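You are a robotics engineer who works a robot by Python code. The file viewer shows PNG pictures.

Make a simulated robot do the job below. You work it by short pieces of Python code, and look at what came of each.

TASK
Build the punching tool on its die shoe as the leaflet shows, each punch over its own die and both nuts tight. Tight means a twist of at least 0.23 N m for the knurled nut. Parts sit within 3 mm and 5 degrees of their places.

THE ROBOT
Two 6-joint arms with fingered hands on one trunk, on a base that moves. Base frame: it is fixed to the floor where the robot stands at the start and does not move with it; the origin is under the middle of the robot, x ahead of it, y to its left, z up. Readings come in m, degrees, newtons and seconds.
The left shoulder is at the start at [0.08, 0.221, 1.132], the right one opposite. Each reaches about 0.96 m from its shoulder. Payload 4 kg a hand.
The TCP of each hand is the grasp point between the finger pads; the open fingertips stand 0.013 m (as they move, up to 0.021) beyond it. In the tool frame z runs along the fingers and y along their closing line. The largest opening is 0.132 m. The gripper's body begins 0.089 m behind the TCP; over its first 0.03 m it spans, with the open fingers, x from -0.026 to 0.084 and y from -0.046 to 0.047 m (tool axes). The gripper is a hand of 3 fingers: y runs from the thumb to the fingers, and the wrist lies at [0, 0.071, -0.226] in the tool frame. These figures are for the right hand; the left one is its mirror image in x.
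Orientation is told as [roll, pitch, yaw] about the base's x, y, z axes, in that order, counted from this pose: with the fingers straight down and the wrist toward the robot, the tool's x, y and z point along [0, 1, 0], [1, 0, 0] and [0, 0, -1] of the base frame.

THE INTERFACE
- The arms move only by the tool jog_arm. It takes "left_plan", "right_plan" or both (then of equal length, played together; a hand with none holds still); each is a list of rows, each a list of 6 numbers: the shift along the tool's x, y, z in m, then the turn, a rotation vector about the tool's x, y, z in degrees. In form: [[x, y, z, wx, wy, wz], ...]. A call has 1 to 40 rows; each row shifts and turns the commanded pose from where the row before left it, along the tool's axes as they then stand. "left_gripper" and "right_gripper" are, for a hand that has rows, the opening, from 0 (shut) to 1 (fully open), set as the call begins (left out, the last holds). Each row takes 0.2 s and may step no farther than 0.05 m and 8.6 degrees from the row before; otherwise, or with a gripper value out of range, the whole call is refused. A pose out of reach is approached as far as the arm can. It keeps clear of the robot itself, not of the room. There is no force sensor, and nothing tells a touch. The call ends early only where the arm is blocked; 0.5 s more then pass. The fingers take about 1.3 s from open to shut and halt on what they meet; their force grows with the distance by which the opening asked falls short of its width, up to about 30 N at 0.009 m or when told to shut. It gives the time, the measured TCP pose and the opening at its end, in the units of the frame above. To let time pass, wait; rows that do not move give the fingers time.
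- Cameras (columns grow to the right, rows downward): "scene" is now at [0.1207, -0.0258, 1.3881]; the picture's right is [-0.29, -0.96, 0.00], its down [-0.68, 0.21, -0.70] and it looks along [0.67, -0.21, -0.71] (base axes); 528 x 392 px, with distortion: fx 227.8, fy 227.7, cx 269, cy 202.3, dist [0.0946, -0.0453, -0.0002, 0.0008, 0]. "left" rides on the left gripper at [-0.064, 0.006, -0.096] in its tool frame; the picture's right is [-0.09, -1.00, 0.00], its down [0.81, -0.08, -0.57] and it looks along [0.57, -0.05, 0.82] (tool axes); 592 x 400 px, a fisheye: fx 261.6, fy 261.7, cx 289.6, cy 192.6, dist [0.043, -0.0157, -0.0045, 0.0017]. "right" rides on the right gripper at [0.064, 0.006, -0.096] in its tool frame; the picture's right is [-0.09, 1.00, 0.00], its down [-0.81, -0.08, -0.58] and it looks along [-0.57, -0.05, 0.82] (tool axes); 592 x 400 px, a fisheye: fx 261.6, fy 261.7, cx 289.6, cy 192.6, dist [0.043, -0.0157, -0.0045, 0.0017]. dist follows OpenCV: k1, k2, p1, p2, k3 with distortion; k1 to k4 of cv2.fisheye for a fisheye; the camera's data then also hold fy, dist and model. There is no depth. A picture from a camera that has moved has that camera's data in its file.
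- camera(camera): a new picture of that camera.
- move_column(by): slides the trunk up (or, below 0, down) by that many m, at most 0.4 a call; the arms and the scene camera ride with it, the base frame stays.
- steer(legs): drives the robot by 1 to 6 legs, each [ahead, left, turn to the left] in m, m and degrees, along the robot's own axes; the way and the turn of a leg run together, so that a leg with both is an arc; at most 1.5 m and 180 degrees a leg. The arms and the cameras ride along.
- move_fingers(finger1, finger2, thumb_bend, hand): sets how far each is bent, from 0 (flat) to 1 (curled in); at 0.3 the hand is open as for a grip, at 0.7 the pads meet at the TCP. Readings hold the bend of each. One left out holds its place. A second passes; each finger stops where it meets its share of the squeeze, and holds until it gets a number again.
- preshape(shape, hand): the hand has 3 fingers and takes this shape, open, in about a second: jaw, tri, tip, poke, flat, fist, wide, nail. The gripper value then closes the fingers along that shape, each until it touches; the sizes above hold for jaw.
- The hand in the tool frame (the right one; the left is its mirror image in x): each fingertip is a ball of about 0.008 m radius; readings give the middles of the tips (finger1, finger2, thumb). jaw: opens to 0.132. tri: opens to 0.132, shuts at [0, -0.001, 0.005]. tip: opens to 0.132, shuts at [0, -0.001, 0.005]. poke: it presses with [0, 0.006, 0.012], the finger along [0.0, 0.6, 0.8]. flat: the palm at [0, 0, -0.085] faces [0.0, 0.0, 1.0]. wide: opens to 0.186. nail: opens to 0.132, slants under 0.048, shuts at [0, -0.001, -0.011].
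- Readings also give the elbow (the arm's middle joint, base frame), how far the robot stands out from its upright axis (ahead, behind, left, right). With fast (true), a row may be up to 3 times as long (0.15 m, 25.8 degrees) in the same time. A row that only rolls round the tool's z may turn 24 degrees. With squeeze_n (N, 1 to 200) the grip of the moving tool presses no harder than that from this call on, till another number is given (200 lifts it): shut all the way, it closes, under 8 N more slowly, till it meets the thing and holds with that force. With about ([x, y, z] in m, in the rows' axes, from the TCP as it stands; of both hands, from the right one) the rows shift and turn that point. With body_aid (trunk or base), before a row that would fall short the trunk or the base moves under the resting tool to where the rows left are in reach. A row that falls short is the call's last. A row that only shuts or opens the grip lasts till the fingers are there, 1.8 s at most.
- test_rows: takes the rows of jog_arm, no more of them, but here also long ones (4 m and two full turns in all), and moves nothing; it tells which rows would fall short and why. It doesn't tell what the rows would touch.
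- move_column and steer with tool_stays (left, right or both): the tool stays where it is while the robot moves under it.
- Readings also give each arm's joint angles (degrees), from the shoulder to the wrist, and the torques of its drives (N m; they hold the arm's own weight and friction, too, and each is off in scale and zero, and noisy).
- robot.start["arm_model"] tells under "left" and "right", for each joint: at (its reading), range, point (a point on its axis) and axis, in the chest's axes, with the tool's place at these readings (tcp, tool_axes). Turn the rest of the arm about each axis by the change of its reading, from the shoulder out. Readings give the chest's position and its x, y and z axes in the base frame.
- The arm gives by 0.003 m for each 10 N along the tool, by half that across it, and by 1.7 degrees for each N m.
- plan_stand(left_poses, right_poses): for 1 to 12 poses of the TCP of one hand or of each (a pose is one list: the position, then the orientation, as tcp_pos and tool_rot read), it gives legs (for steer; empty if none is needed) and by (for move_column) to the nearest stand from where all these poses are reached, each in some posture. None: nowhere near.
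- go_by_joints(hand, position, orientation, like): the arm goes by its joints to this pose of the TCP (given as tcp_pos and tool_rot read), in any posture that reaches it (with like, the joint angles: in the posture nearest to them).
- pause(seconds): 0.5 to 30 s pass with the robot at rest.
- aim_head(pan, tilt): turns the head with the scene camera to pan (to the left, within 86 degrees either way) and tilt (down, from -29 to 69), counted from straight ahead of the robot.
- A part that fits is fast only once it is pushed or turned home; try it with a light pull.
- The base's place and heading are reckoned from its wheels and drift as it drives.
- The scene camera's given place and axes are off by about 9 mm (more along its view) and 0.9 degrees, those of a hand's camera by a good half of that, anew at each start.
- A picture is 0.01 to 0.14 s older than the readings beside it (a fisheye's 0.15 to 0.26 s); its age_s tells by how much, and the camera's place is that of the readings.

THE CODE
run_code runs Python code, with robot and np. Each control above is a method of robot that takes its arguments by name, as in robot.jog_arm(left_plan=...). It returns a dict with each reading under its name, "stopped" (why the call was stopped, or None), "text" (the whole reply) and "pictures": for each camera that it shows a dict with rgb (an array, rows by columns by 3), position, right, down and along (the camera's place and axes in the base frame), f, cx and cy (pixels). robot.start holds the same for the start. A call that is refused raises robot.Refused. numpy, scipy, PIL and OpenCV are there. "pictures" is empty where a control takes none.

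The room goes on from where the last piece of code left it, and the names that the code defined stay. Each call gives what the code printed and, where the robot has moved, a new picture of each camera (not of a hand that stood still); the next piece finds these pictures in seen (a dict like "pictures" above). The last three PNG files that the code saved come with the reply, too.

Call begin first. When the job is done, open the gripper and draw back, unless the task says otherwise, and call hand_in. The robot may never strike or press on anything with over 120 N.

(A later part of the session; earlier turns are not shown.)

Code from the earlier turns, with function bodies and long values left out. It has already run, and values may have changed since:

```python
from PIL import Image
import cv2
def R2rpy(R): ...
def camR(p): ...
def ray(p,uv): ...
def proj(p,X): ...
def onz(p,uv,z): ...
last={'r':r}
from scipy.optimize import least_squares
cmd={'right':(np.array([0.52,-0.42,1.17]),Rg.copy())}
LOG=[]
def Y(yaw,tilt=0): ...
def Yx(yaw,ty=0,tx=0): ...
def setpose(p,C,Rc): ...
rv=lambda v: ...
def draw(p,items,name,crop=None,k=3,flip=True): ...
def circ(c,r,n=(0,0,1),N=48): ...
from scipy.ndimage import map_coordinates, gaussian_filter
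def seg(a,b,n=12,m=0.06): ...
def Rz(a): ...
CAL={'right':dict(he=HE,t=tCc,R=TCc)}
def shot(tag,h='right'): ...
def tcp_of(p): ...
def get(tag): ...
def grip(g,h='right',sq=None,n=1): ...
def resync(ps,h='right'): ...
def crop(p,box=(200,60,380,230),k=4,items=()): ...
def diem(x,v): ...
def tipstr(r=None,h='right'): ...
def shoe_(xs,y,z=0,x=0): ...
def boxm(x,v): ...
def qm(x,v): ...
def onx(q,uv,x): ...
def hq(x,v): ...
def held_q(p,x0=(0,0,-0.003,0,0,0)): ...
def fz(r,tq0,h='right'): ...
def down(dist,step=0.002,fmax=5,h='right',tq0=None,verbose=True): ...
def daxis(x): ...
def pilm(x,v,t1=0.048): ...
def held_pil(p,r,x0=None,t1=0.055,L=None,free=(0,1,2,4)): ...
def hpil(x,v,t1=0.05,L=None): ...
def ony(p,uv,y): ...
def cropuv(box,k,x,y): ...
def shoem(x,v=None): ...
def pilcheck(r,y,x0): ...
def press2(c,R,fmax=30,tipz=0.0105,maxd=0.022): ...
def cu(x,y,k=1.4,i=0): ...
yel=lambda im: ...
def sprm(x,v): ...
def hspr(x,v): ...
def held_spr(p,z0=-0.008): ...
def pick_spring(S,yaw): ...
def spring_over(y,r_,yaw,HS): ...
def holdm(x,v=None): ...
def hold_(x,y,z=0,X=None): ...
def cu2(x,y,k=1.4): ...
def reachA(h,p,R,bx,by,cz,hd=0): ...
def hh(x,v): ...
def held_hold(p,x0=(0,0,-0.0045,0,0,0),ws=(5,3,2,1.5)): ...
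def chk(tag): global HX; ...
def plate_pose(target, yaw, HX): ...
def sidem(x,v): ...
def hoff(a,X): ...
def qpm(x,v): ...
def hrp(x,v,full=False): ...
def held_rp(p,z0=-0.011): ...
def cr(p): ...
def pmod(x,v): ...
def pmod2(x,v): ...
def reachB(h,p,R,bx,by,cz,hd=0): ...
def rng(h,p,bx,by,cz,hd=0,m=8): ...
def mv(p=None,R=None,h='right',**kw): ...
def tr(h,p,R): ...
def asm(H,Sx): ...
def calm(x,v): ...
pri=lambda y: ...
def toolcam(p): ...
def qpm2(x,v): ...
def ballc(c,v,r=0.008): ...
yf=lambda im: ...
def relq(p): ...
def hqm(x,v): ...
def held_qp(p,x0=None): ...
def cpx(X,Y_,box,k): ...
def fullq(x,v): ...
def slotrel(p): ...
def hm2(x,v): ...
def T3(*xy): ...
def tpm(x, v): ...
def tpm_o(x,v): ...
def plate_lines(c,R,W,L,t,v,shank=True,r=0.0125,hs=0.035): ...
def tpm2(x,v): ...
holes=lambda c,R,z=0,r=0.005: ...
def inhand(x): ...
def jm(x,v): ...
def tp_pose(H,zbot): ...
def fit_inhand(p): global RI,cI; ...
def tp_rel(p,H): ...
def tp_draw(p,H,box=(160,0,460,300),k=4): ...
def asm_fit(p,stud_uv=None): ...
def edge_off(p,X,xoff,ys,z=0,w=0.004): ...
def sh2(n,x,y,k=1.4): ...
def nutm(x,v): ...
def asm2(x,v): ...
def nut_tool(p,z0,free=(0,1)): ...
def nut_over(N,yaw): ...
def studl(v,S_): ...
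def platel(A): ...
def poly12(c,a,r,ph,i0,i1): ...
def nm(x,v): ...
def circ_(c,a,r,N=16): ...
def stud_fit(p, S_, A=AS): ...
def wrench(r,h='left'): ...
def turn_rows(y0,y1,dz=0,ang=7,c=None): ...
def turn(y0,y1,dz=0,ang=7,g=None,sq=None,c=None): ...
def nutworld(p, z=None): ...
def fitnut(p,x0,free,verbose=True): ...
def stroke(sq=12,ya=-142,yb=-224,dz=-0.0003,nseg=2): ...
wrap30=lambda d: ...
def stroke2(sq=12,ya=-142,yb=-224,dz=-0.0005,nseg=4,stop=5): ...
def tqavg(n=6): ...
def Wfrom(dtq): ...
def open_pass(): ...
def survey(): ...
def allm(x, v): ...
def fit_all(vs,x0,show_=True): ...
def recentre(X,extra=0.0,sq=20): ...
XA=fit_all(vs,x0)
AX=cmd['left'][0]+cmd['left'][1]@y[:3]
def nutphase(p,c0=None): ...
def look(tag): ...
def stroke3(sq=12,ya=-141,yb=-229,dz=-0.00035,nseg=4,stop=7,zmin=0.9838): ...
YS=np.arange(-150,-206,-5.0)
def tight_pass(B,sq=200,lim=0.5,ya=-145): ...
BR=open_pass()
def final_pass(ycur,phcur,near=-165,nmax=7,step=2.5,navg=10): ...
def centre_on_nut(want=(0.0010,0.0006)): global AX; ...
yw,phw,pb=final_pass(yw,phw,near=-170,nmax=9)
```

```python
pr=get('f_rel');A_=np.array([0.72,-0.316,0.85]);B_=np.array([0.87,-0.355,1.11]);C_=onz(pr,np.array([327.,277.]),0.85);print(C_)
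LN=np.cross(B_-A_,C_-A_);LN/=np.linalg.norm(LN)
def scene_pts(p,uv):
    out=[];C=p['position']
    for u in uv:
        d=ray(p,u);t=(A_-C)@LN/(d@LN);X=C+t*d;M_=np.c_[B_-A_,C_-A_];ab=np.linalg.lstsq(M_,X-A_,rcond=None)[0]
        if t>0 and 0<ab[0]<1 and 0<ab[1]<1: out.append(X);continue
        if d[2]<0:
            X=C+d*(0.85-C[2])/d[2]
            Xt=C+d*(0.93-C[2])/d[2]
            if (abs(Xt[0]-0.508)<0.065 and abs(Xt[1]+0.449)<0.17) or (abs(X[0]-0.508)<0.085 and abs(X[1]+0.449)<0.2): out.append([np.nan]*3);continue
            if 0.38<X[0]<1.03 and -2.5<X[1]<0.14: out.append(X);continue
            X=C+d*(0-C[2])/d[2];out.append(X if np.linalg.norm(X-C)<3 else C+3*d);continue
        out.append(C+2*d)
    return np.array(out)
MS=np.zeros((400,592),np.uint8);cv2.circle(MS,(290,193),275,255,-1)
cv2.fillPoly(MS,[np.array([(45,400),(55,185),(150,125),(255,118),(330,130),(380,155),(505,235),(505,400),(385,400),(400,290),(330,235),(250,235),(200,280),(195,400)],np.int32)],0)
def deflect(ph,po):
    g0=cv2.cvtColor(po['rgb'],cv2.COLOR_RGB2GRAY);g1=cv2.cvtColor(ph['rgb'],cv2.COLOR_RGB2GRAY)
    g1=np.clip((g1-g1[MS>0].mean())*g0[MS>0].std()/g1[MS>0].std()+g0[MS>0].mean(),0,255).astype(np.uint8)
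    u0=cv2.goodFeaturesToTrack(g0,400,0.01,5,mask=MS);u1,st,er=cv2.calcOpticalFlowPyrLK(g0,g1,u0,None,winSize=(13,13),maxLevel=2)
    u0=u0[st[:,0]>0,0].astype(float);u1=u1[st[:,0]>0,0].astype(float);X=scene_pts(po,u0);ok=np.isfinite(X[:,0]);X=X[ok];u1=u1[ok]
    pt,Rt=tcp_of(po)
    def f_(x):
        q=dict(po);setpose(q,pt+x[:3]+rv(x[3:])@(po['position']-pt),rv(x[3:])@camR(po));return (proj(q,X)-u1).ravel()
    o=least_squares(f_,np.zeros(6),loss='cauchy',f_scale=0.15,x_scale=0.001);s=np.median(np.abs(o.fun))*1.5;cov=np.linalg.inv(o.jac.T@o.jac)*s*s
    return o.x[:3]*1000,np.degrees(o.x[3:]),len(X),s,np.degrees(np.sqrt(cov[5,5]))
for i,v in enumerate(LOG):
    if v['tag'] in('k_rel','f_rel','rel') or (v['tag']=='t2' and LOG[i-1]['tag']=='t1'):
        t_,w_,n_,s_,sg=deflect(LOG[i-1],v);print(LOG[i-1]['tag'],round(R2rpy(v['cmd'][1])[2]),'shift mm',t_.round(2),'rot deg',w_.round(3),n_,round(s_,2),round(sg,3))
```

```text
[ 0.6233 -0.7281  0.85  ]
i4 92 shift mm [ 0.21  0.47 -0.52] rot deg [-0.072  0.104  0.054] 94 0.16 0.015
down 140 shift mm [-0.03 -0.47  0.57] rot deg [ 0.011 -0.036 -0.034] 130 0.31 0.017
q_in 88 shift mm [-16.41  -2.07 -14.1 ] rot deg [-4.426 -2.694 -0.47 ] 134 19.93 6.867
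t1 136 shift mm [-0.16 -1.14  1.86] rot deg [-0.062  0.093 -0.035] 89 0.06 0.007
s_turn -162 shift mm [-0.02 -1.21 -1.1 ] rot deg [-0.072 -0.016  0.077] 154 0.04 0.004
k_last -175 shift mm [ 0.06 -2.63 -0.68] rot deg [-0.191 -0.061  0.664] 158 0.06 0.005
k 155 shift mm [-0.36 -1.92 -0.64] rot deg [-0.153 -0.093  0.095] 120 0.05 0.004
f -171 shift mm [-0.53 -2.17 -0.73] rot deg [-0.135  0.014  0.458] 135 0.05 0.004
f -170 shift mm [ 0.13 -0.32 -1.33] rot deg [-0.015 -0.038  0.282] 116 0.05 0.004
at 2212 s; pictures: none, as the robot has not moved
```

```python
def relpose(p0_,p1_):
    # pose of p1 relative to p0 minus the commanded step
    pt,Rt=tcp_of(p0_);dR=p1_['cmd'][1]@p0_['cmd'][1].T;dp=p1_['cmd'][0]-p0_['cmd'][0]
    g0=cv2.cvtColor(p0_['rgb'],cv2.COLOR_RGB2GRAY);g1=cv2.cvtColor(p1_['rgb'],cv2.COLOR_RGB2GRAY)
    g1=np.clip((g1-g1[MS>0].mean())*g0[MS>0].std()/g1[MS>0].std()+g0[MS>0].mean(),0,255).astype(np.uint8)
    u0=cv2.goodFeaturesToTrack(g0,400,0.01,5,mask=MS)[:,0];X=scene_pts(p0_,u0.astype(float));ok=np.isfinite(X[:,0]);X=X[ok];u0=u0[ok]
    def pr_(x):
        q=dict(p0_);R=rv(x[3:])@dR;setpose(q,pt+dp+x[:3]+R@(p0_['position']-pt),R@camR(p0_));return proj(q,X)
    ui=pr_(np.zeros(6)).astype(np.float32)
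    u1,st,er=cv2.calcOpticalFlowPyrLK(g0,g1,u0[:,None],ui[:,None].copy(),winSize=(11,11),maxLevel=1,flags=cv2.OPTFLOW_USE_INITIAL_FLOW);u1=u1[:,0]
    ok=(st[:,0]>0)&(MS[np.clip(u1[:,1].astype(int),0,399),np.clip(u1[:,0].astype(int),0,591)]>0)
    o=least_squares(lambda x:(pr_(x)-u1)[ok].ravel(),np.zeros(6),loss='cauchy',f_scale=0.2,x_scale=0.001);return np.degrees(o.x[5])
io=[i for i,v in enumerate(LOG) if v['tag']=='k_open'];print(io)
for i0 in io:
    tot=0;out=[];i=i0+1
    while LOG[i]['tag'] in('k_grip','k','k_last','k_rel'):
        tot+=relpose(LOG[i-1],LOG[i]);out.append((LOG[i]['tag'],round(R2rpy(LOG[i]['cmd'][1])[2]),round(float(tot/1.7),2)));i+=1
        if LOG[i-1]['tag']=='k_rel':break
    print(out)
```

```text
[340, 407, 418, 553]
[('k_grip', -145, -0.01), ('k', -150, 0.23), ('k', -155, 0.24), ('k', -160, 0.54), ('k', -165, 0.46), ('k', -170, 0.48), ('k', -175, 0.68), ('k', -180, 0.54), ('k', 175, 0.62), ('k', 170, 0.68)]
[('k_grip', -145, 0.13), ('k', -150, 0.19), ('k', -155, 0.27), ('k', -160, 0.23), ('k', -165, 0.52), ('k', -170, 0.63), ('k', -175, 0.69), ('k', -180, 0.56), ('k', 175, 0.57), ('k', 170, 0.66)]
[('k_grip', -145, -0.05), ('k', -150, 0.16), ('k', -155, 0.23), ('k', -160, 0.57), ('k', -165, 0.72), ('k', -170, 0.7), ('k', -175, 0.68), ('k_last', -175, 0.68), ('k_rel', -175, 0.3)]
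[('k_grip', -145, 0.22), ('k', -150, 0.32), ('k', -155, 0.41), ('k', -160, 0.47), ('k', -165, 0.42), ('k', -170, 0.43), ('k', -175, 0.46), ('k', -180, 0.49), ('k', 175, 0.46), ('k', 170, 0.35), ('k', 165, 0.58), ('k', 160, 0.45), ('k', 155, 0.13), ('k_rel', 155, 0.08)]
at 2212 s; pictures: none, as the robot has not moved
```

```python
def good_grip(want=(0.0,0.0008),tries=3):
    for i in range(tries):
        centre_on_nut(want);po,y0_=look('g_open');grip(0,'left',sq=200,n=4);pg_,y1=look('g_grip')
        t_,w_,n_,s_,sg=deflect(pg_,po);print('  grip c3',(pg_['c3']*1000).round(1),'ph',np.degrees(y1[5]).round(1),tipstr(h='left'),'shift',t_.round(2),'twist',round(w_[2]/1.7,2))
        if abs(pg_['c3'][0]-0.0)<0.0013 or i==tries-1: return po,pg_
        grip(0.30,'left',sq=200,n=2);want=(want[0]-0.3*pg_['c3'][0],want[1])
def peak_pass(ycur,phcur,near=-165,ph0=14.5,nmax=10,step=2.0,phstop=7.0,want=(0.0,0.0008)):
    global AX
    AX=cmd['left'][0]+cmd['left'][1]@np.array([0.0003,0.0002,0])
    ya=ycur+(ph0-phcur);ya=ya+30*np.round((near-ya)/30);turn(ycur,ya+3,ang=8);turn(ya+3,ya,ang=3)
    po,pg_=good_grip(want);lastph=np.degrees(pg_['nut'][5]);slip=wrap30(lastph-np.degrees(po['nut'][5]));prev=ya;ph_start=np.degrees(po['nut'][5])
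    for i in range(nmax):
        y_=prev-step;turn(prev,y_,ang=step);prev=y_;pb,y2=look('f');ph=np.degrees(y2[5]);slip+=wrap30(ph-lastph);lastph=ph;tp=pb['tips']*1000
        print('  ',round(y_,1),'nut turned',round(ya-y_+slip,1),'ph',round(ph,1),'c',(pb['c3']*1000).round(1)[:2],'tips',tp[:,1].round(0),pb['w'])
        if ph_start+slip<(phstop if ph_start>0 else phstop-30) or abs(tp[0,1]-tp[1,1])>9 or pb['w']<0.015: break
    th=tqavg(8);pb,_=look('f');grip(0.30,'left',sq=200,n=2);pr,y3=look('f_rel');W=Wfrom(th-tqavg(8));slip+=wrap30(np.degrees(y3[5])-lastph);t_,w_,n_,s_,sg=deflect(pb,pr)
    print('released: nut turned',round(ya-prev+slip,1),'ph',np.degrees(y3[5]).round(1),(pr['c3']*1000).round(1),'shift',t_.round(2),'TWIST by give',round(w_[2]/1.7,2),'by torques',W.round(2))
    return prev,np.degrees(y3[5]),pb
yw,phw,pb=peak_pass(yw,phw,near=-190)
draw(pb,[],'a.png',(190,50,400,270),4)
```

```text
c3 [ 1.9  0.3 -3. ] fit [ 1.9  0.2 -3.3] ph 14.9
c3 [ 0.9  0.5 -3. ] fit [ 0.5  0.5 -3.8] ph 14.8
  grip c3 [ 0.1  1.1 -3. ] ph 14.4 t2219.7 w19.8 [[-12.2, 15.7, 4.7], [12.3, 15.8, 5.3], [0.4, -17.3, 2.4]] shift [-0.24  0.08 -0.54] twist 0.1
   -192.3 nut turned 0.5 ph 13.8 c [0.1 1.2] tips [ 16.  16. -17.] 0.02
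   -194.3 nut turned 1.0 ph 12.3 c [-0.1  1.1] tips [ 16.  16. -17.] 0.02
   -196.3 nut turned 1.5 ph 10.8 c [-0.1  1.3] tips [ 17.  16. -17.] 0.02
   -198.3 nut turned 3.1 ph 10.3 c [-0.2  1.2] tips [ 17.  16. -17.] 0.0196
   -200.3 nut turned 5.0 ph 10.3 c [-0.2  1.2] tips [ 17.  16. -17.] 0.0196
   -202.3 nut turned 6.8 ph 10.1 c [-0.3  1.2] tips [ 17.  16. -17.] 0.0196
   -204.3 nut turned 8.8 ph 10.1 c [-0.3  1.3] tips [ 17.  16. -17.] 0.0196
   -206.3 nut turned 11.2 ph 10.5 c [-0.2  1.1] tips [ 16.  16. -17.] 0.0199
   -208.3 nut turned 12.5 ph 9.8 c [-0.2  1.1] tips [ 16.  16. -17.] 0.0199
   -210.3 nut turned 14.0 ph 9.2 c [-0.2  1.2] tips [ 16.  16. -17.] 0.0195
released: nut turned 13.2 ph 8.5 [ 0.1  2.  -3. ] shift [-1.27 -0.33 -0.83] TWIST by give 0.44 by torques [ 2.5   0.78  4.3  -0.03 -0.13 -0.43]
at 2242 s; pictures: scene, left, a.png
```

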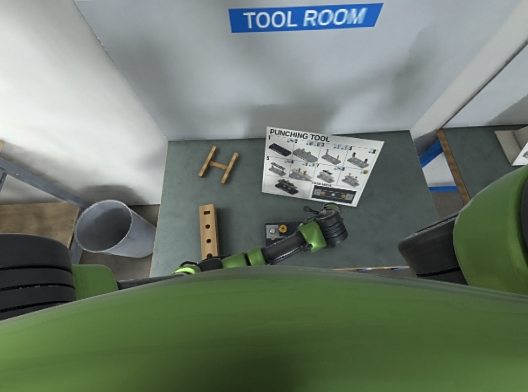

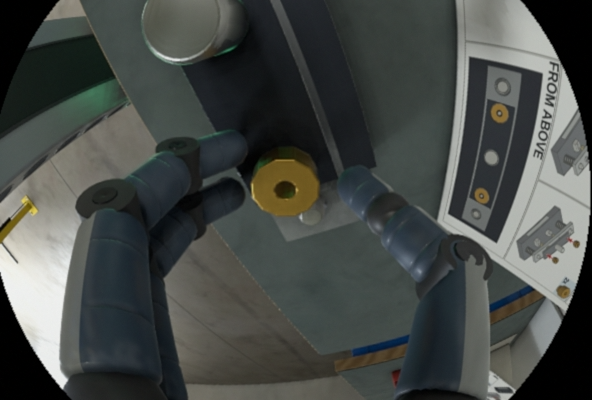

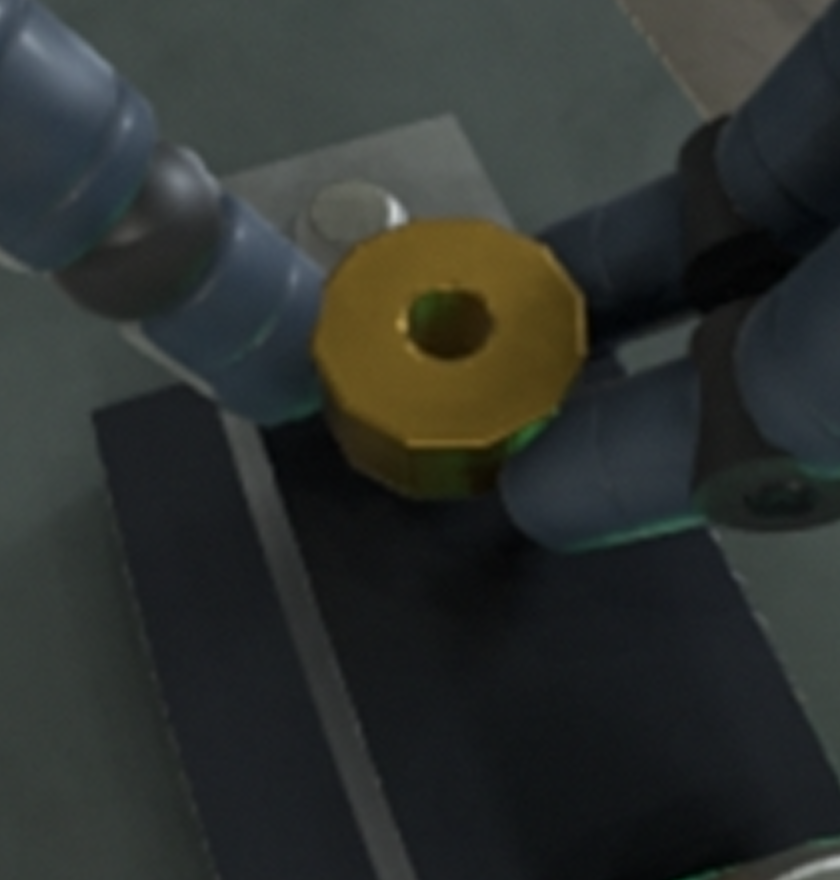

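```python
zt=np.mean([tcp_of(v)[0][2] for v in LOG[-6:]]);print('z at right nut',zt,cmd['left'][0])
mv(dp=[0,0,0.055],h='left',step=0.008,quiet=True)
ps=[shot('rs','left')];resync(ps,'left')
mv([0.511,-0.374,1.04],Y(-185),h='left',step=0.02,quiet=True)
mv([0.511,-0.374,1.012],Y(-185),h='left',step=0.01,quiet=True)
p=shot('ln','left');pt,Rt=tcp_of(p);x,q=nut_tool(p,Rt.T@(np.array([0.511,-0.374,0.9875])-pt));NLw=pt+Rt@x;print(NLw,pt-cmd['left'][0])
draw(q,[(circ(x,0.0139),(255,0,0))],'a.png',(190,50,400,270),4)
```

```text
z at right nut 0.9840668010751941 [ 0.5074 -0.516   0.9853]
resync [-1.8 -0.   0.1] [ 0.26 -0.31 -0.14]
ln nut top in tool [ 2.4 -0.6 24.7] t2248.6 w39.7 [[-11.8, 27.8, 4.7], [12.2, 28.0, 4.2], [0.8, -28.6, 4.0]]
[ 0.5118 -0.3749  0.9875] [0.0005 0.0016 0.0002]
at 2249 s; pictures: scene, left, a.png
```

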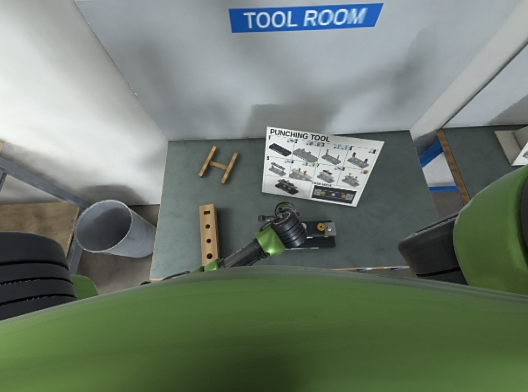

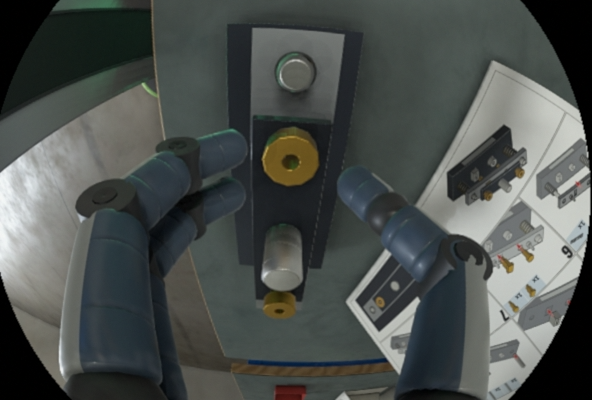

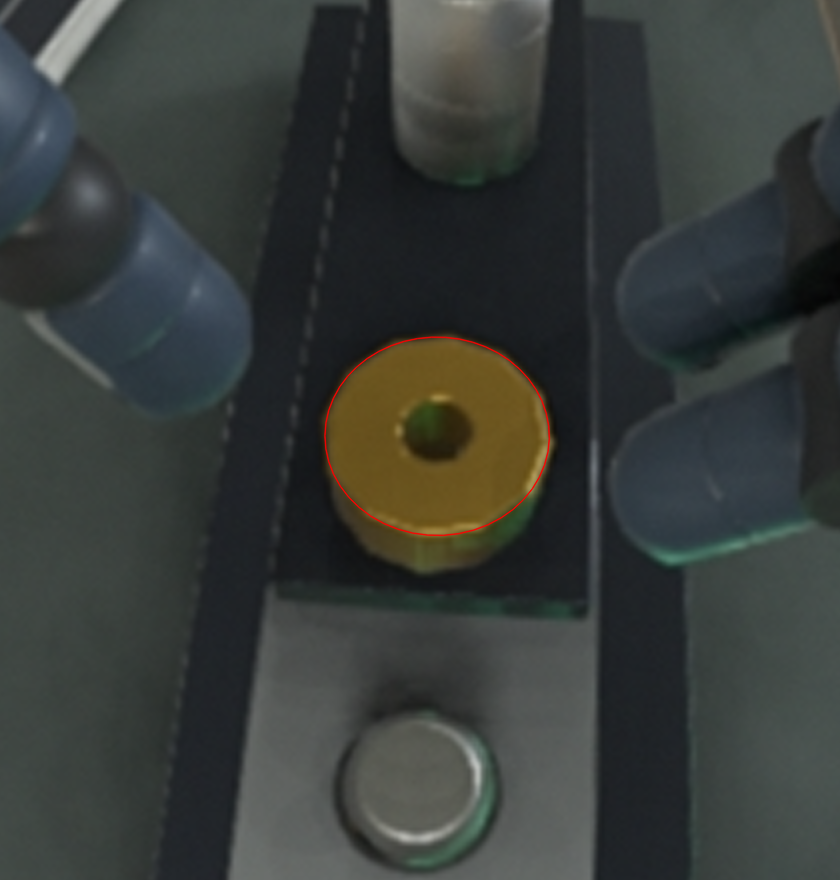

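```python
mv(dp=Rt@np.array([x[0],x[1]-0.0008,0]),h='left',step=0.004,quiet=True)
mv(np.r_[cmd['left'][0][:2],0.992],h='left',step=0.005,quiet=True)
ok,tq=down(0.008,0.002,fmax=4,h='left',tq0=tqavg(3))
phw=centre_on_nut((0,0.0008))
yw,phw,pb=peak_pass(-185,phw,near=-175,nmax=12)
draw(pb,[],'a.png',(190,50,400,270),4)
```

```text
down [(0.99, -0.5, 0.7), (0.988, 0.5, 0.1), (0.986, -1.8, 1.7), (0.984, -0.8, 0.4)] t2254.1 w39.7 [[-11.8, 27.8, 4.7], [12.2, 28.0, 4.2], [0.8, -28.6, 4.0]]
c3 [-0.3  0.4 -3. ] fit [-1.6  0.5 -4.7] ph 1.3
c3 [ 0.   1.6 -3. ] fit [-1.4  1.6 -4.8] ph 1.2
c3 [-0.6  0.1 -3. ] fit [-2.   0.2 -4.8] ph 14.7
c3 [ 0.6  0.5 -3. ] fit [-0.9  0.6 -4.9] ph 14.6
  grip c3 [-0.4  1.7 -3. ] ph -14.9 t2262.8 w19.0 [[-12.5, 19.9, 5.6], [12.1, 16.0, 4.9], [-0.3, -15.5, 2.4]] shift [ 0.02  0.07 -0.58] twist -0.02
   -173.7 nut turned -0.5 ph 12.5 c [-0.3  1.8] tips [ 20.  16. -16.] 0.019
   -175.7 nut turned -0.3 ph 10.7 c [-0.1  1.9] tips [ 19.  15. -15.] 0.019
   -177.7 nut turned 0.1 ph 9.1 c [-0.   1.7] tips [ 19.  15. -15.] 0.019
   -179.7 nut turned -0.1 ph 6.9 c [-0.   1.8] tips [ 19.  15. -15.] 0.019
released: nut turned -0.5 ph 6.5 [ 0.6  1.5 -3. ] shift [ 0.11 -1.02 -0.83] TWIST by give 0.23 by torques [-2.48  0.65  1.25  0.08  0.01 -0.2 ]
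at 2278 s; pictures: scene, left, a.png
```

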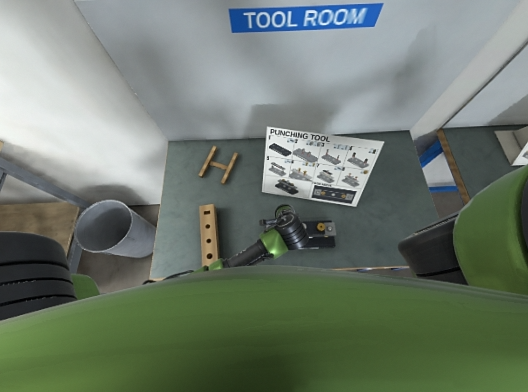

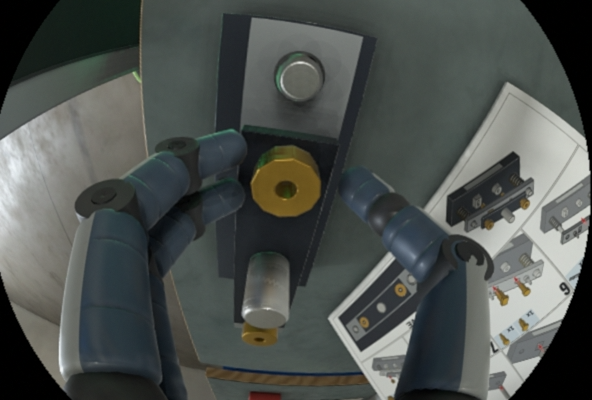

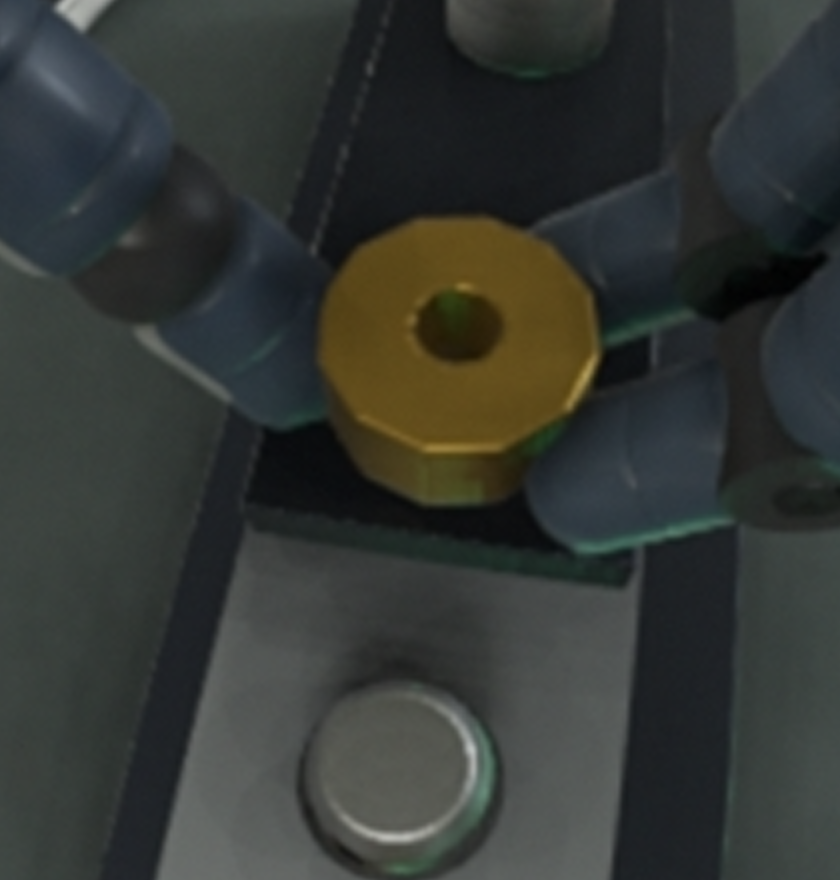

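```python
mv(dp=[0,0,0.0013],h='left',quiet=True)
yw,phw,pb=peak_pass(yw,phw,near=-175,nmax=12,want=(0.0007,0.0006))
draw(pb,[],'a.png',(190,50,400,270),4)
```

```text
c3 [-1.3  2.  -3. ] fit [-1.2  1.9 -3. ] ph 14.5
c3 [ 0.5  0.3 -3. ] fit [ 0.2  0.4 -3.5] ph 14.2
  grip c3 [ 1.1  0.9 -3. ] ph 14.1 t2285.2 w20.5 [[-12.1, 15.0, 4.1], [11.9, 15.9, 3.4], [-0.2, -16.9, 2.4]] shift [-0.28  0.09 -0.74] twist -0.06
   -173.6 nut turned 0.5 ph 13.0 c [1.1 0.9] tips [ 15.  16. -16.] 0.0205
   -175.6 nut turned 0.8 ph 11.2 c [1.2 0.9] tips [ 15.  16. -16.] 0.0205
   -177.6 nut turned 1.2 ph 9.6 c [1.1 1. ] tips [ 15.  16. -16.] 0.0205
   -179.6 nut turned 1.6 ph 8.1 c [0.9 0.9] tips [ 15.  16. -16.] 0.0207
   -181.6 nut turned 1.5 ph 6.0 c [0.7 0.9] tips [ 15.  16. -16.] 0.0207
released: nut turned -0.1 ph 4.4 [ 1.1 -0.2 -3. ] shift [ 0.9  -1.2  -1.11] TWIST by give 0.3 by torques [-0.4   1.41  2.33 -0.02  0.07 -0.29]
at 2301 s; pictures: scene, a.png
```

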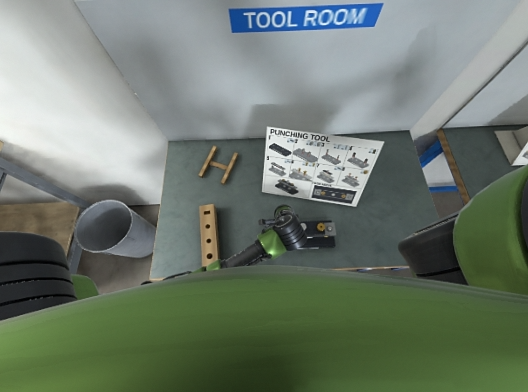

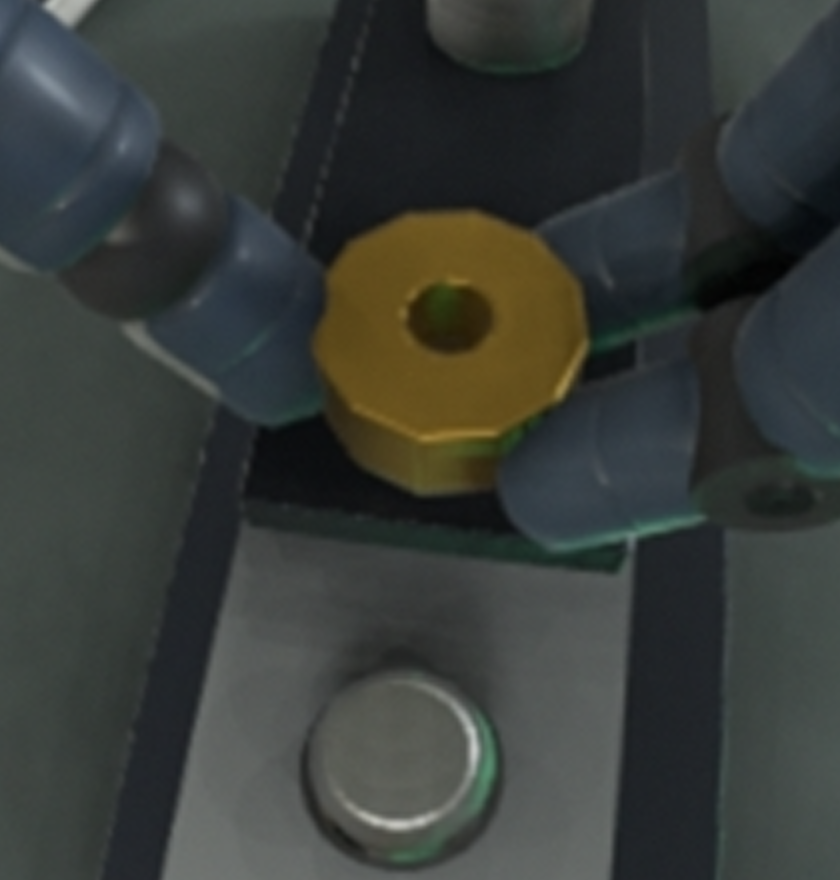

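```python
yw,phw,pb=peak_pass(yw,phw,near=-200,nmax=9,want=(0.0004,0.0008),phstop=6.5)
draw(pb,[],'a.png',(190,50,400,270),4)
```

```text
c3 [ 0.7 -0.1 -3. ] fit [ 1.  -0.2 -2.9] ph 14.2
c3 [ 0.4  0.1 -3. ] fit [ 0.4  0.1 -3.2] ph -15.0
  grip c3 [ 2.3  1.  -3. ] ph -14.8 t2308.6 w20.6 [[-12.4, 15.5, 5.0], [11.5, 18.1, 4.0], [0.3, -17.2, 3.0]] shift [ 0.22  0.95 -1.33] twist 0.11
c3 [ 1.   1.1 -3. ] fit [ 0.9  1.1 -3.3] ph 14.8
c3 [-0.7  0.9 -3. ] fit [-0.7  0.9 -3.2] ph -14.9
  grip c3 [-0.7  1.  -3. ] ph 14.9 t2314.4 w20.4 [[-12.3, 17.0, 5.3], [12.1, 16.7, 4.5], [-0.5, -17.3, 2.3]] shift [-0.01 -0.42 -1.14] twist -0.06
   -203.5 nut turned 0.1 ph 13.3 c [-0.7  0.9] tips [ 17.  17. -17.] 0.0204
   -205.5 nut turned -0.7 ph 10.5 c [-0.9  0.7] tips [ 17.  15. -17.] 0.0202
   -207.5 nut turned -0.4 ph 8.8 c [-0.9  0.7] tips [ 17.  15. -17.] 0.0201
   -209.5 nut turned -0.2 ph 7.0 c [-1.1  0.5] tips [ 17.  15. -17.] 0.0202
   -211.5 nut turned 0.4 ph 5.6 c [-1.3  0.3] tips [ 17.  14. -17.] 0.0197
released: nut turned -0.6 ph 4.6 [-0.3  1.2 -3. ] shift [-1.35 -1.   -0.83] TWIST by give 0.16 by torques [ 2.49  3.83  2.07 -0.12 -0.21 -0.11]
at 2331 s; pictures: scene, left, a.png
```

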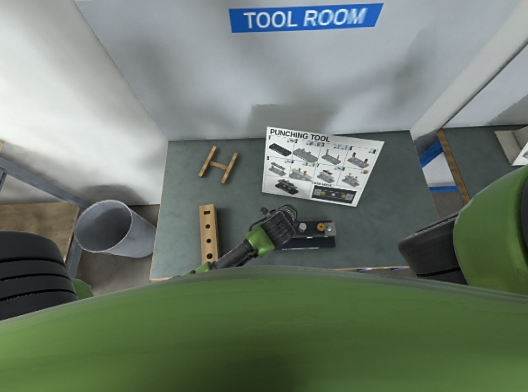

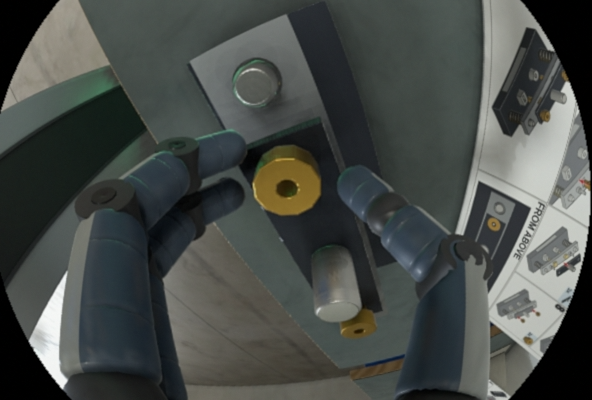

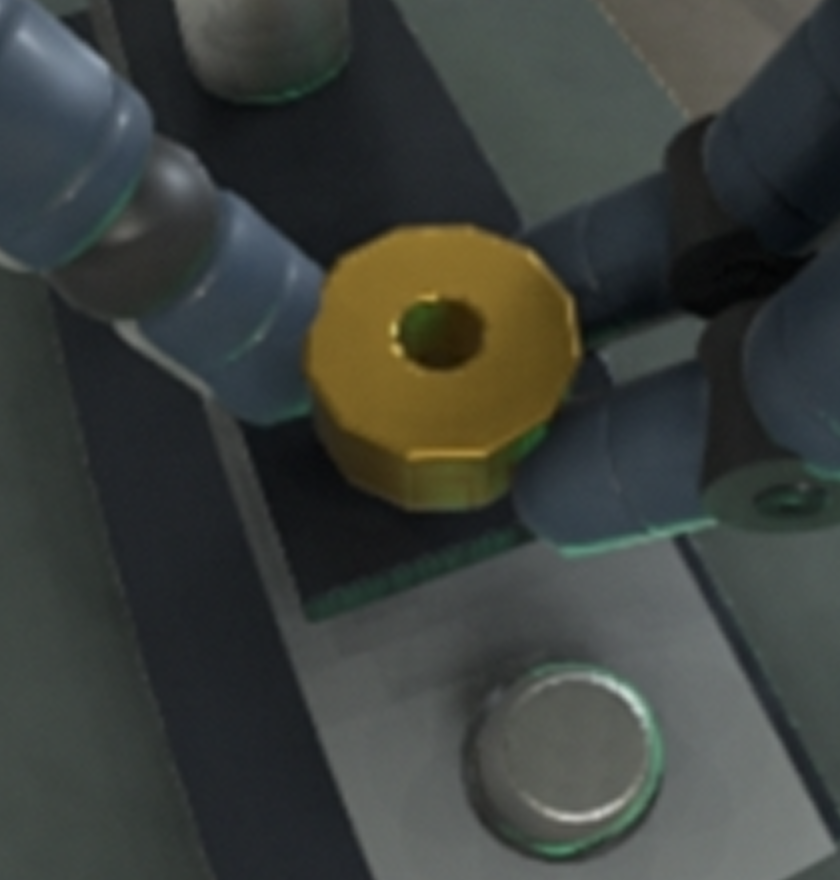

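```python
mv(dp=[0,0,0.055],h='left',step=0.008,quiet=True)
resync([shot('rs','left')],'left')
vs=survey();x0=XA.copy();x0[[1,5,12,14]]+=0.002;XA=fit_all(vs,x0)
```

```text
resync [ 0.8  0.8 -0.5] [0.08 0.13 0.14]
edgefit n 490 med|r| 0.24
shoe [ 0.5081 -0.449  -2.3807] | holder rel [0.3 4.8] z 0.9521 dyaw -0.26 | top rel [-0.1  2.9] z 0.9674 dyaw -0.19 | pillars [  0.2 113. ] [  -0.2 -101.8] 0.965
at 2343 s; pictures: scene, left, a.png
```

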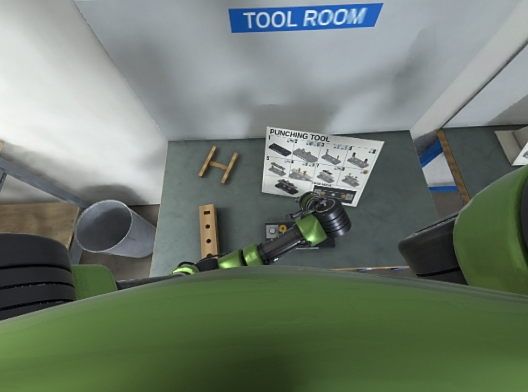

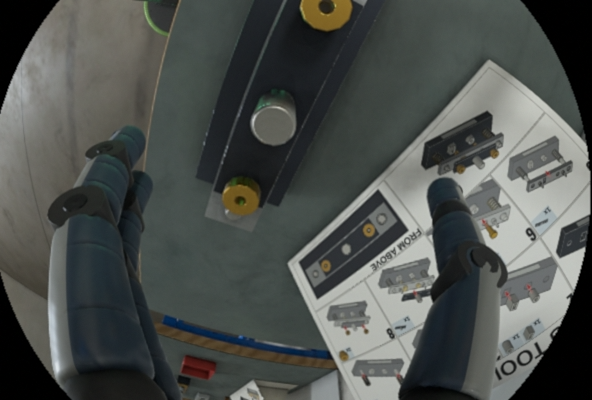

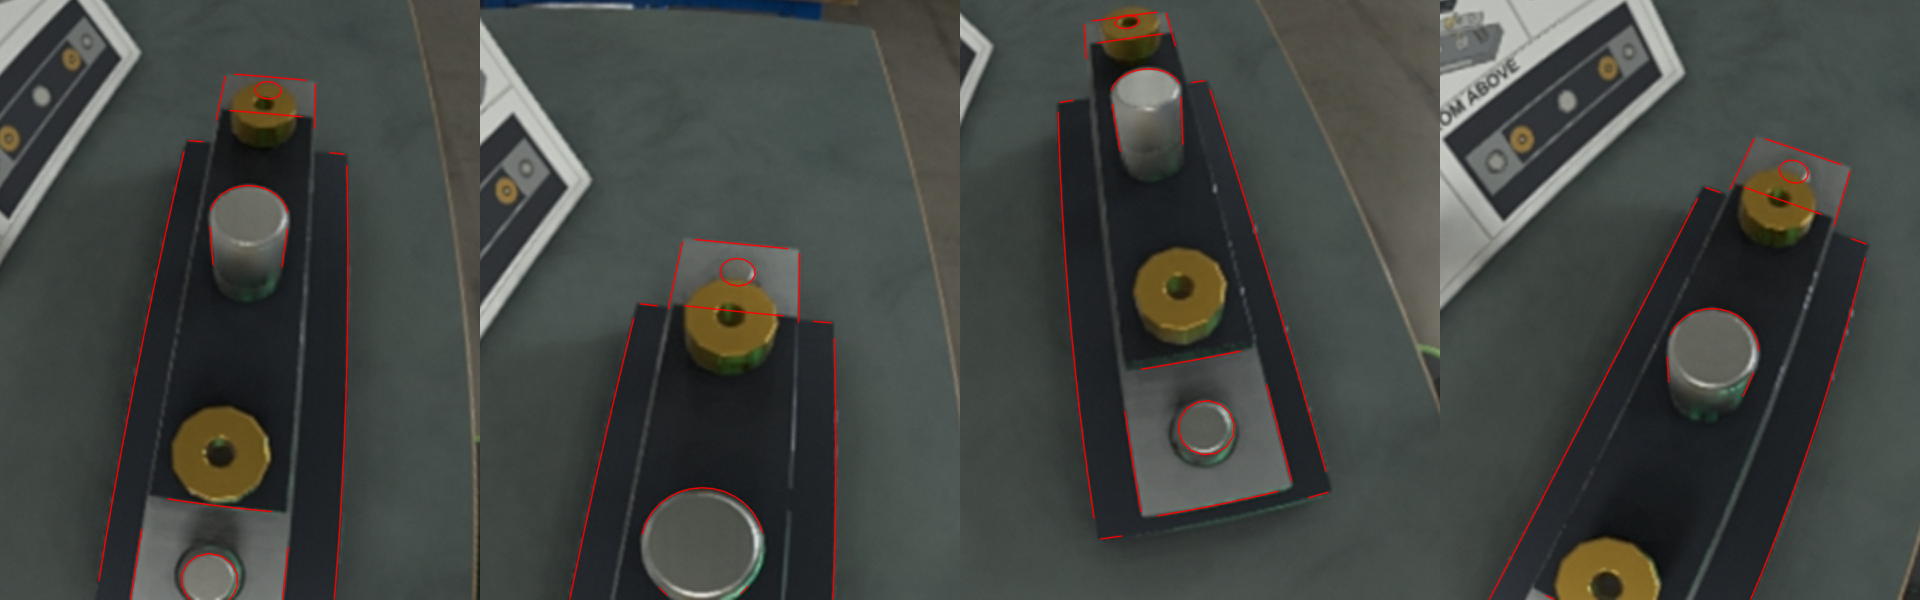

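```python
def endpos(p):
    # holder and shoe offset from one picture, using the left nut's top and the shoe's edges
    def mod(x,v):
        Rs=Rz(XA[10]);Sc=np.r_[x[:2],0.880]
        ls=[l@Rs.T+Sc for l in [seg([t*0.0544,-0.13,0],[t*0.0544,0.02,0],16,0) for t in(1,-1)]+[seg([t*0.040,-0.1398,0],[t*0.053,-0.1398,0],4,0) for t in(1,-1)]]
        return ls
    return None
def nudge(X,yend,sgn=-1):
    Rs=Rz(X[10]);R=Y(180+X[10]);S0=np.r_[X[8:10],0.948]
    P_=lambda e: S0+Rs@[0.008,0.1321+e+0.020,0]
    e0=(Rs.T@np.r_[X[4:6]-X[8:10],0])[1]+0.004
    mv(P_(e0+0.003)+[0,0,0.06],R,h='left',g=0.0,sq=10,step=0.02,hold=5,quiet=True);mv(P_(e0+0.003),R,h='left',step=0.008,quiet=True)
    ps=[shot('nd0','left')];mv(dp=[0,0,0.001],h='left',quiet=True);ps.append(shot('nd0','left'));mv(dp=[0,0,-0.001],h='left',quiet=True);ps.append(shot('nd0','left'));resync(ps,'left')
    mv(P_(e0),R,h='left',step=0.002,quiet=True);p0_=shot('nd1','left');t0=tqavg(3);ims=[p0_]
    g0=cv2.cvtColor(p0_['rgb'],cv2.COLOR_RGB2GRAY)
    for e in np.arange(e0-0.001,yend-0.0005,-0.001):
        mv(P_(e),R,h='left',quiet=True);W=Wfrom(tqavg(2)-t0);p=shot('nd','left');pt,Rt=tcp_of(p)
        print(round(e*1000,1),'tcp e',round(((Rs.T@(pt-S0))[1]-0.1521)*1000,1),'F',W[:3].round(1))
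        if np.linalg.norm(W[:2])>12: break
    ims.append(p);mv(P_(e+0.008),R,h='left',step=0.002,quiet=True);ims.append(shot('nd2','left'));mv(dp=[0,0,0.09],h='left',step=0.012,quiet=True)
    return ims
ims=nudge(XA,0.0005)
Image.fromarray(np.hstack([crop(v,(190,80,400,330),3) for v in ims])).save('b.png')
vs=survey();x0=XA.copy();x0[[1,5,12,14]]-=0.003;XA=fit_all(vs,x0)
```

```text
resync [ 0.6  0.2 -0.3] [ 0.03 -0.16 -0.02]
7.8 tcp e 8.1 F [0.3 0.1 0.5]
6.8 tcp e 7.4 F [ 0.6 -0.5  0.7]
5.8 tcp e 5.4 F [ 1.1  0.2 -0.1]
4.8 tcp e 3.3 F [ 1.  -0.1  0.3]
3.8 tcp e 2.5 F [-0.4 -1.5  0.7]
2.8 tcp e 3.1 F [-0.6 -1.8 -0.1]
1.8 tcp e 1.5 F [ 1.1 -2.7 -0.8]
0.8 tcp e 1.2 F [ 0.8 -6.8 -0.7]
edgefit n 493 med|r| 0.19
shoe [ 0.5081 -0.4484 -2.3148] | holder rel [0.3 4.5] z 0.952 dyaw -0.29 | top rel [-0.   2.6] z 0.9674 dyaw -0.23 | pillars [  0.9 112.2] [  -0.5 -104.1] 0.9625
at 2387 s; pictures: scene, b.png, a.png
```

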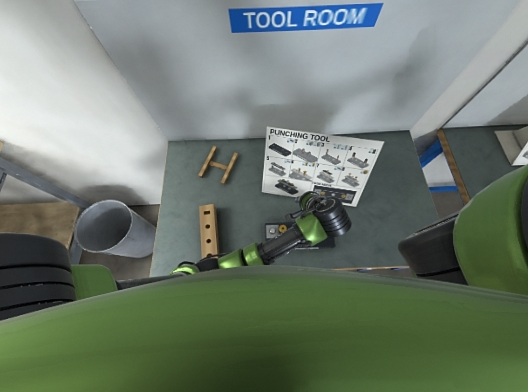

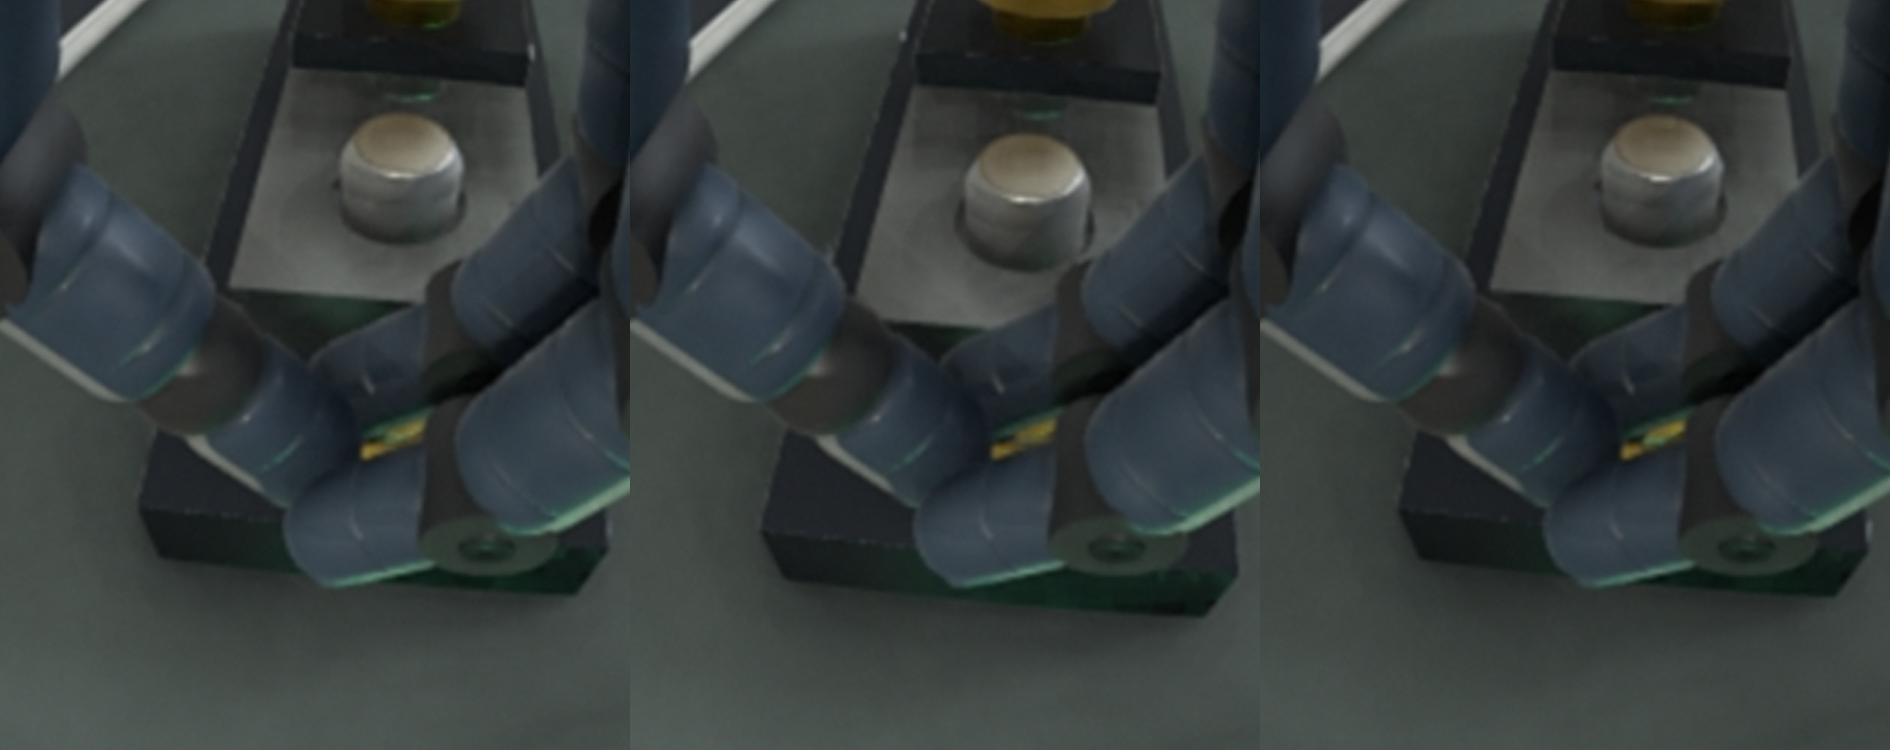

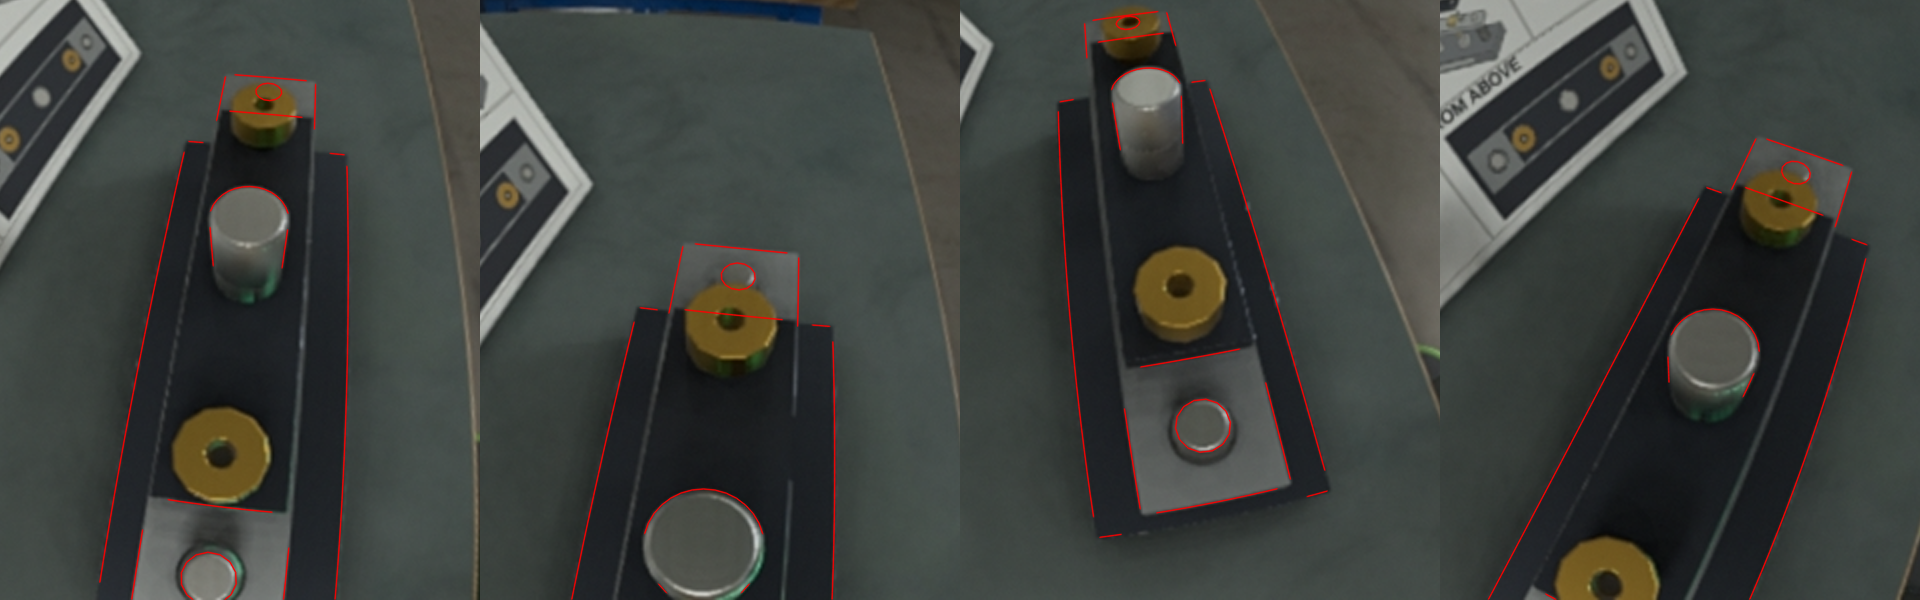

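```python
def endviews(X):
    out=[]
    for s in(1,-1):
        Rs=Rz(X[10]);R=Yx(180+X[10],-14);C=np.r_[X[8:10],1.135]+Rs@[0,s*0.135,0];p_=C-R@CAL['left']['t']
        t=tr('left',p_,R)
        if not t.startswith('every'): print(t);continue
        mv(p_,R,h='left',step=0.02,g=1.0,quiet=True);out.append((s,shot('end','left')))
    return out
def prof(p,X,z,along,fixed,centre,w=0.006):
    g=gaussian_filter(p['rgb'].astype(float).mean(2),0.4);ss=np.linspace(-w,w,121);Rs=Rz(X[10]);I=0
    for f_ in fixed:
        P_=np.array([[f_,centre+s,0] if along=='y' else [centre+s,f_,0] for s in ss])@Rs.T+np.r_[X[8:10],z];uv=proj(p,P_);I=I+map_coordinates(g,[uv[:,1],uv[:,0]],order=1)
    G=np.abs(I[8:]-I[:-8]);Wt=np.clip(G-0.6*G.max(),0,None);j=G.argmax();m=np.abs(np.arange(len(G))-j)<12
    return centre+(Wt*m*ss[4:-4]).sum()/(Wt*m).sum()
def endmeasure(X,guess=0.003):
    res={};ims=[]
    for s,p in endviews(X):
        h_=prof(p,X,0.950,'y',np.linspace(-0.015,0.015,9),s*0.132+guess,0.0055);sh_=np.mean([prof(p,X,0.880,'y',t*np.linspace(0.043,0.050,5),s*0.140,0.004) for t in(1,-1)])
        hx=np.mean([prof(p,X,0.950,'x',s*np.linspace(0.105,0.122,7),t*0.025,0.005) for t in(1,-1)]);sx=np.mean([prof(p,X,0.880,'x',s*np.linspace(0.105,0.13,7),t*0.0545,0.004) for t in(1,-1)])
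        res[s]=(h_-sh_,hx-sx);print('end',s,'holder',round(h_*1000,1),'shoe',round(sh_*1000,1),'x off',round((hx-sx)*1000,1))
        Rs=Rz(X[10]);ln=lambda y,z,w:seg([-w,y,0],[w,y,0],10,0)@Rs.T+np.r_[X[8:10],z]
        uv=proj(p,ln(h_,0.95,0.025)[5]).astype(int);ims.append(cv2.resize(np.ascontiguousarray(crop(p,(uv[0]-100,max(0,uv[1]-60),uv[0]+100,max(0,uv[1]-60)+140),4,[(ln(h_,0.95,0.025),(255,0,0)),(ln(sh_,0.88,0.055),(0,255,0))])),(800,560)))
    dy=(res[1][0]+res[-1][0])/2;print('holder offset along the shoe mm',round(dy*1000,1));Image.fromarray(np.hstack(ims)).save('a.png');return dy,res
dy,res=endmeasure(XA)
```

```text
left hand would fall short: row 7 (row 7: the arm would meet the other arm; short by 0.033 m and 0.0 degrees; the last pose is in reach with the trunk moved by -0.25 m; with body_aid the robot looks for a place from whic
end 1 holder 135.5 shoe 139.6 x off 0.9
Traceback (most recent call last):
  File "code208", line 24, in <module>
    dy,res=endmeasure(XA)
           ~~~~~~~~~~^^^^
  File "code208", line 23, in endmeasure
    dy=(res[1][0]+res[-1][0])/2;print('holder offset along the shoe mm',round(dy*1000,1));Image.fromarray(np.hstack(ims)).save('a.png');return dy,res
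                  ~~~^^^^
KeyError: -1
at 2389 s; pictures: scene, left
```

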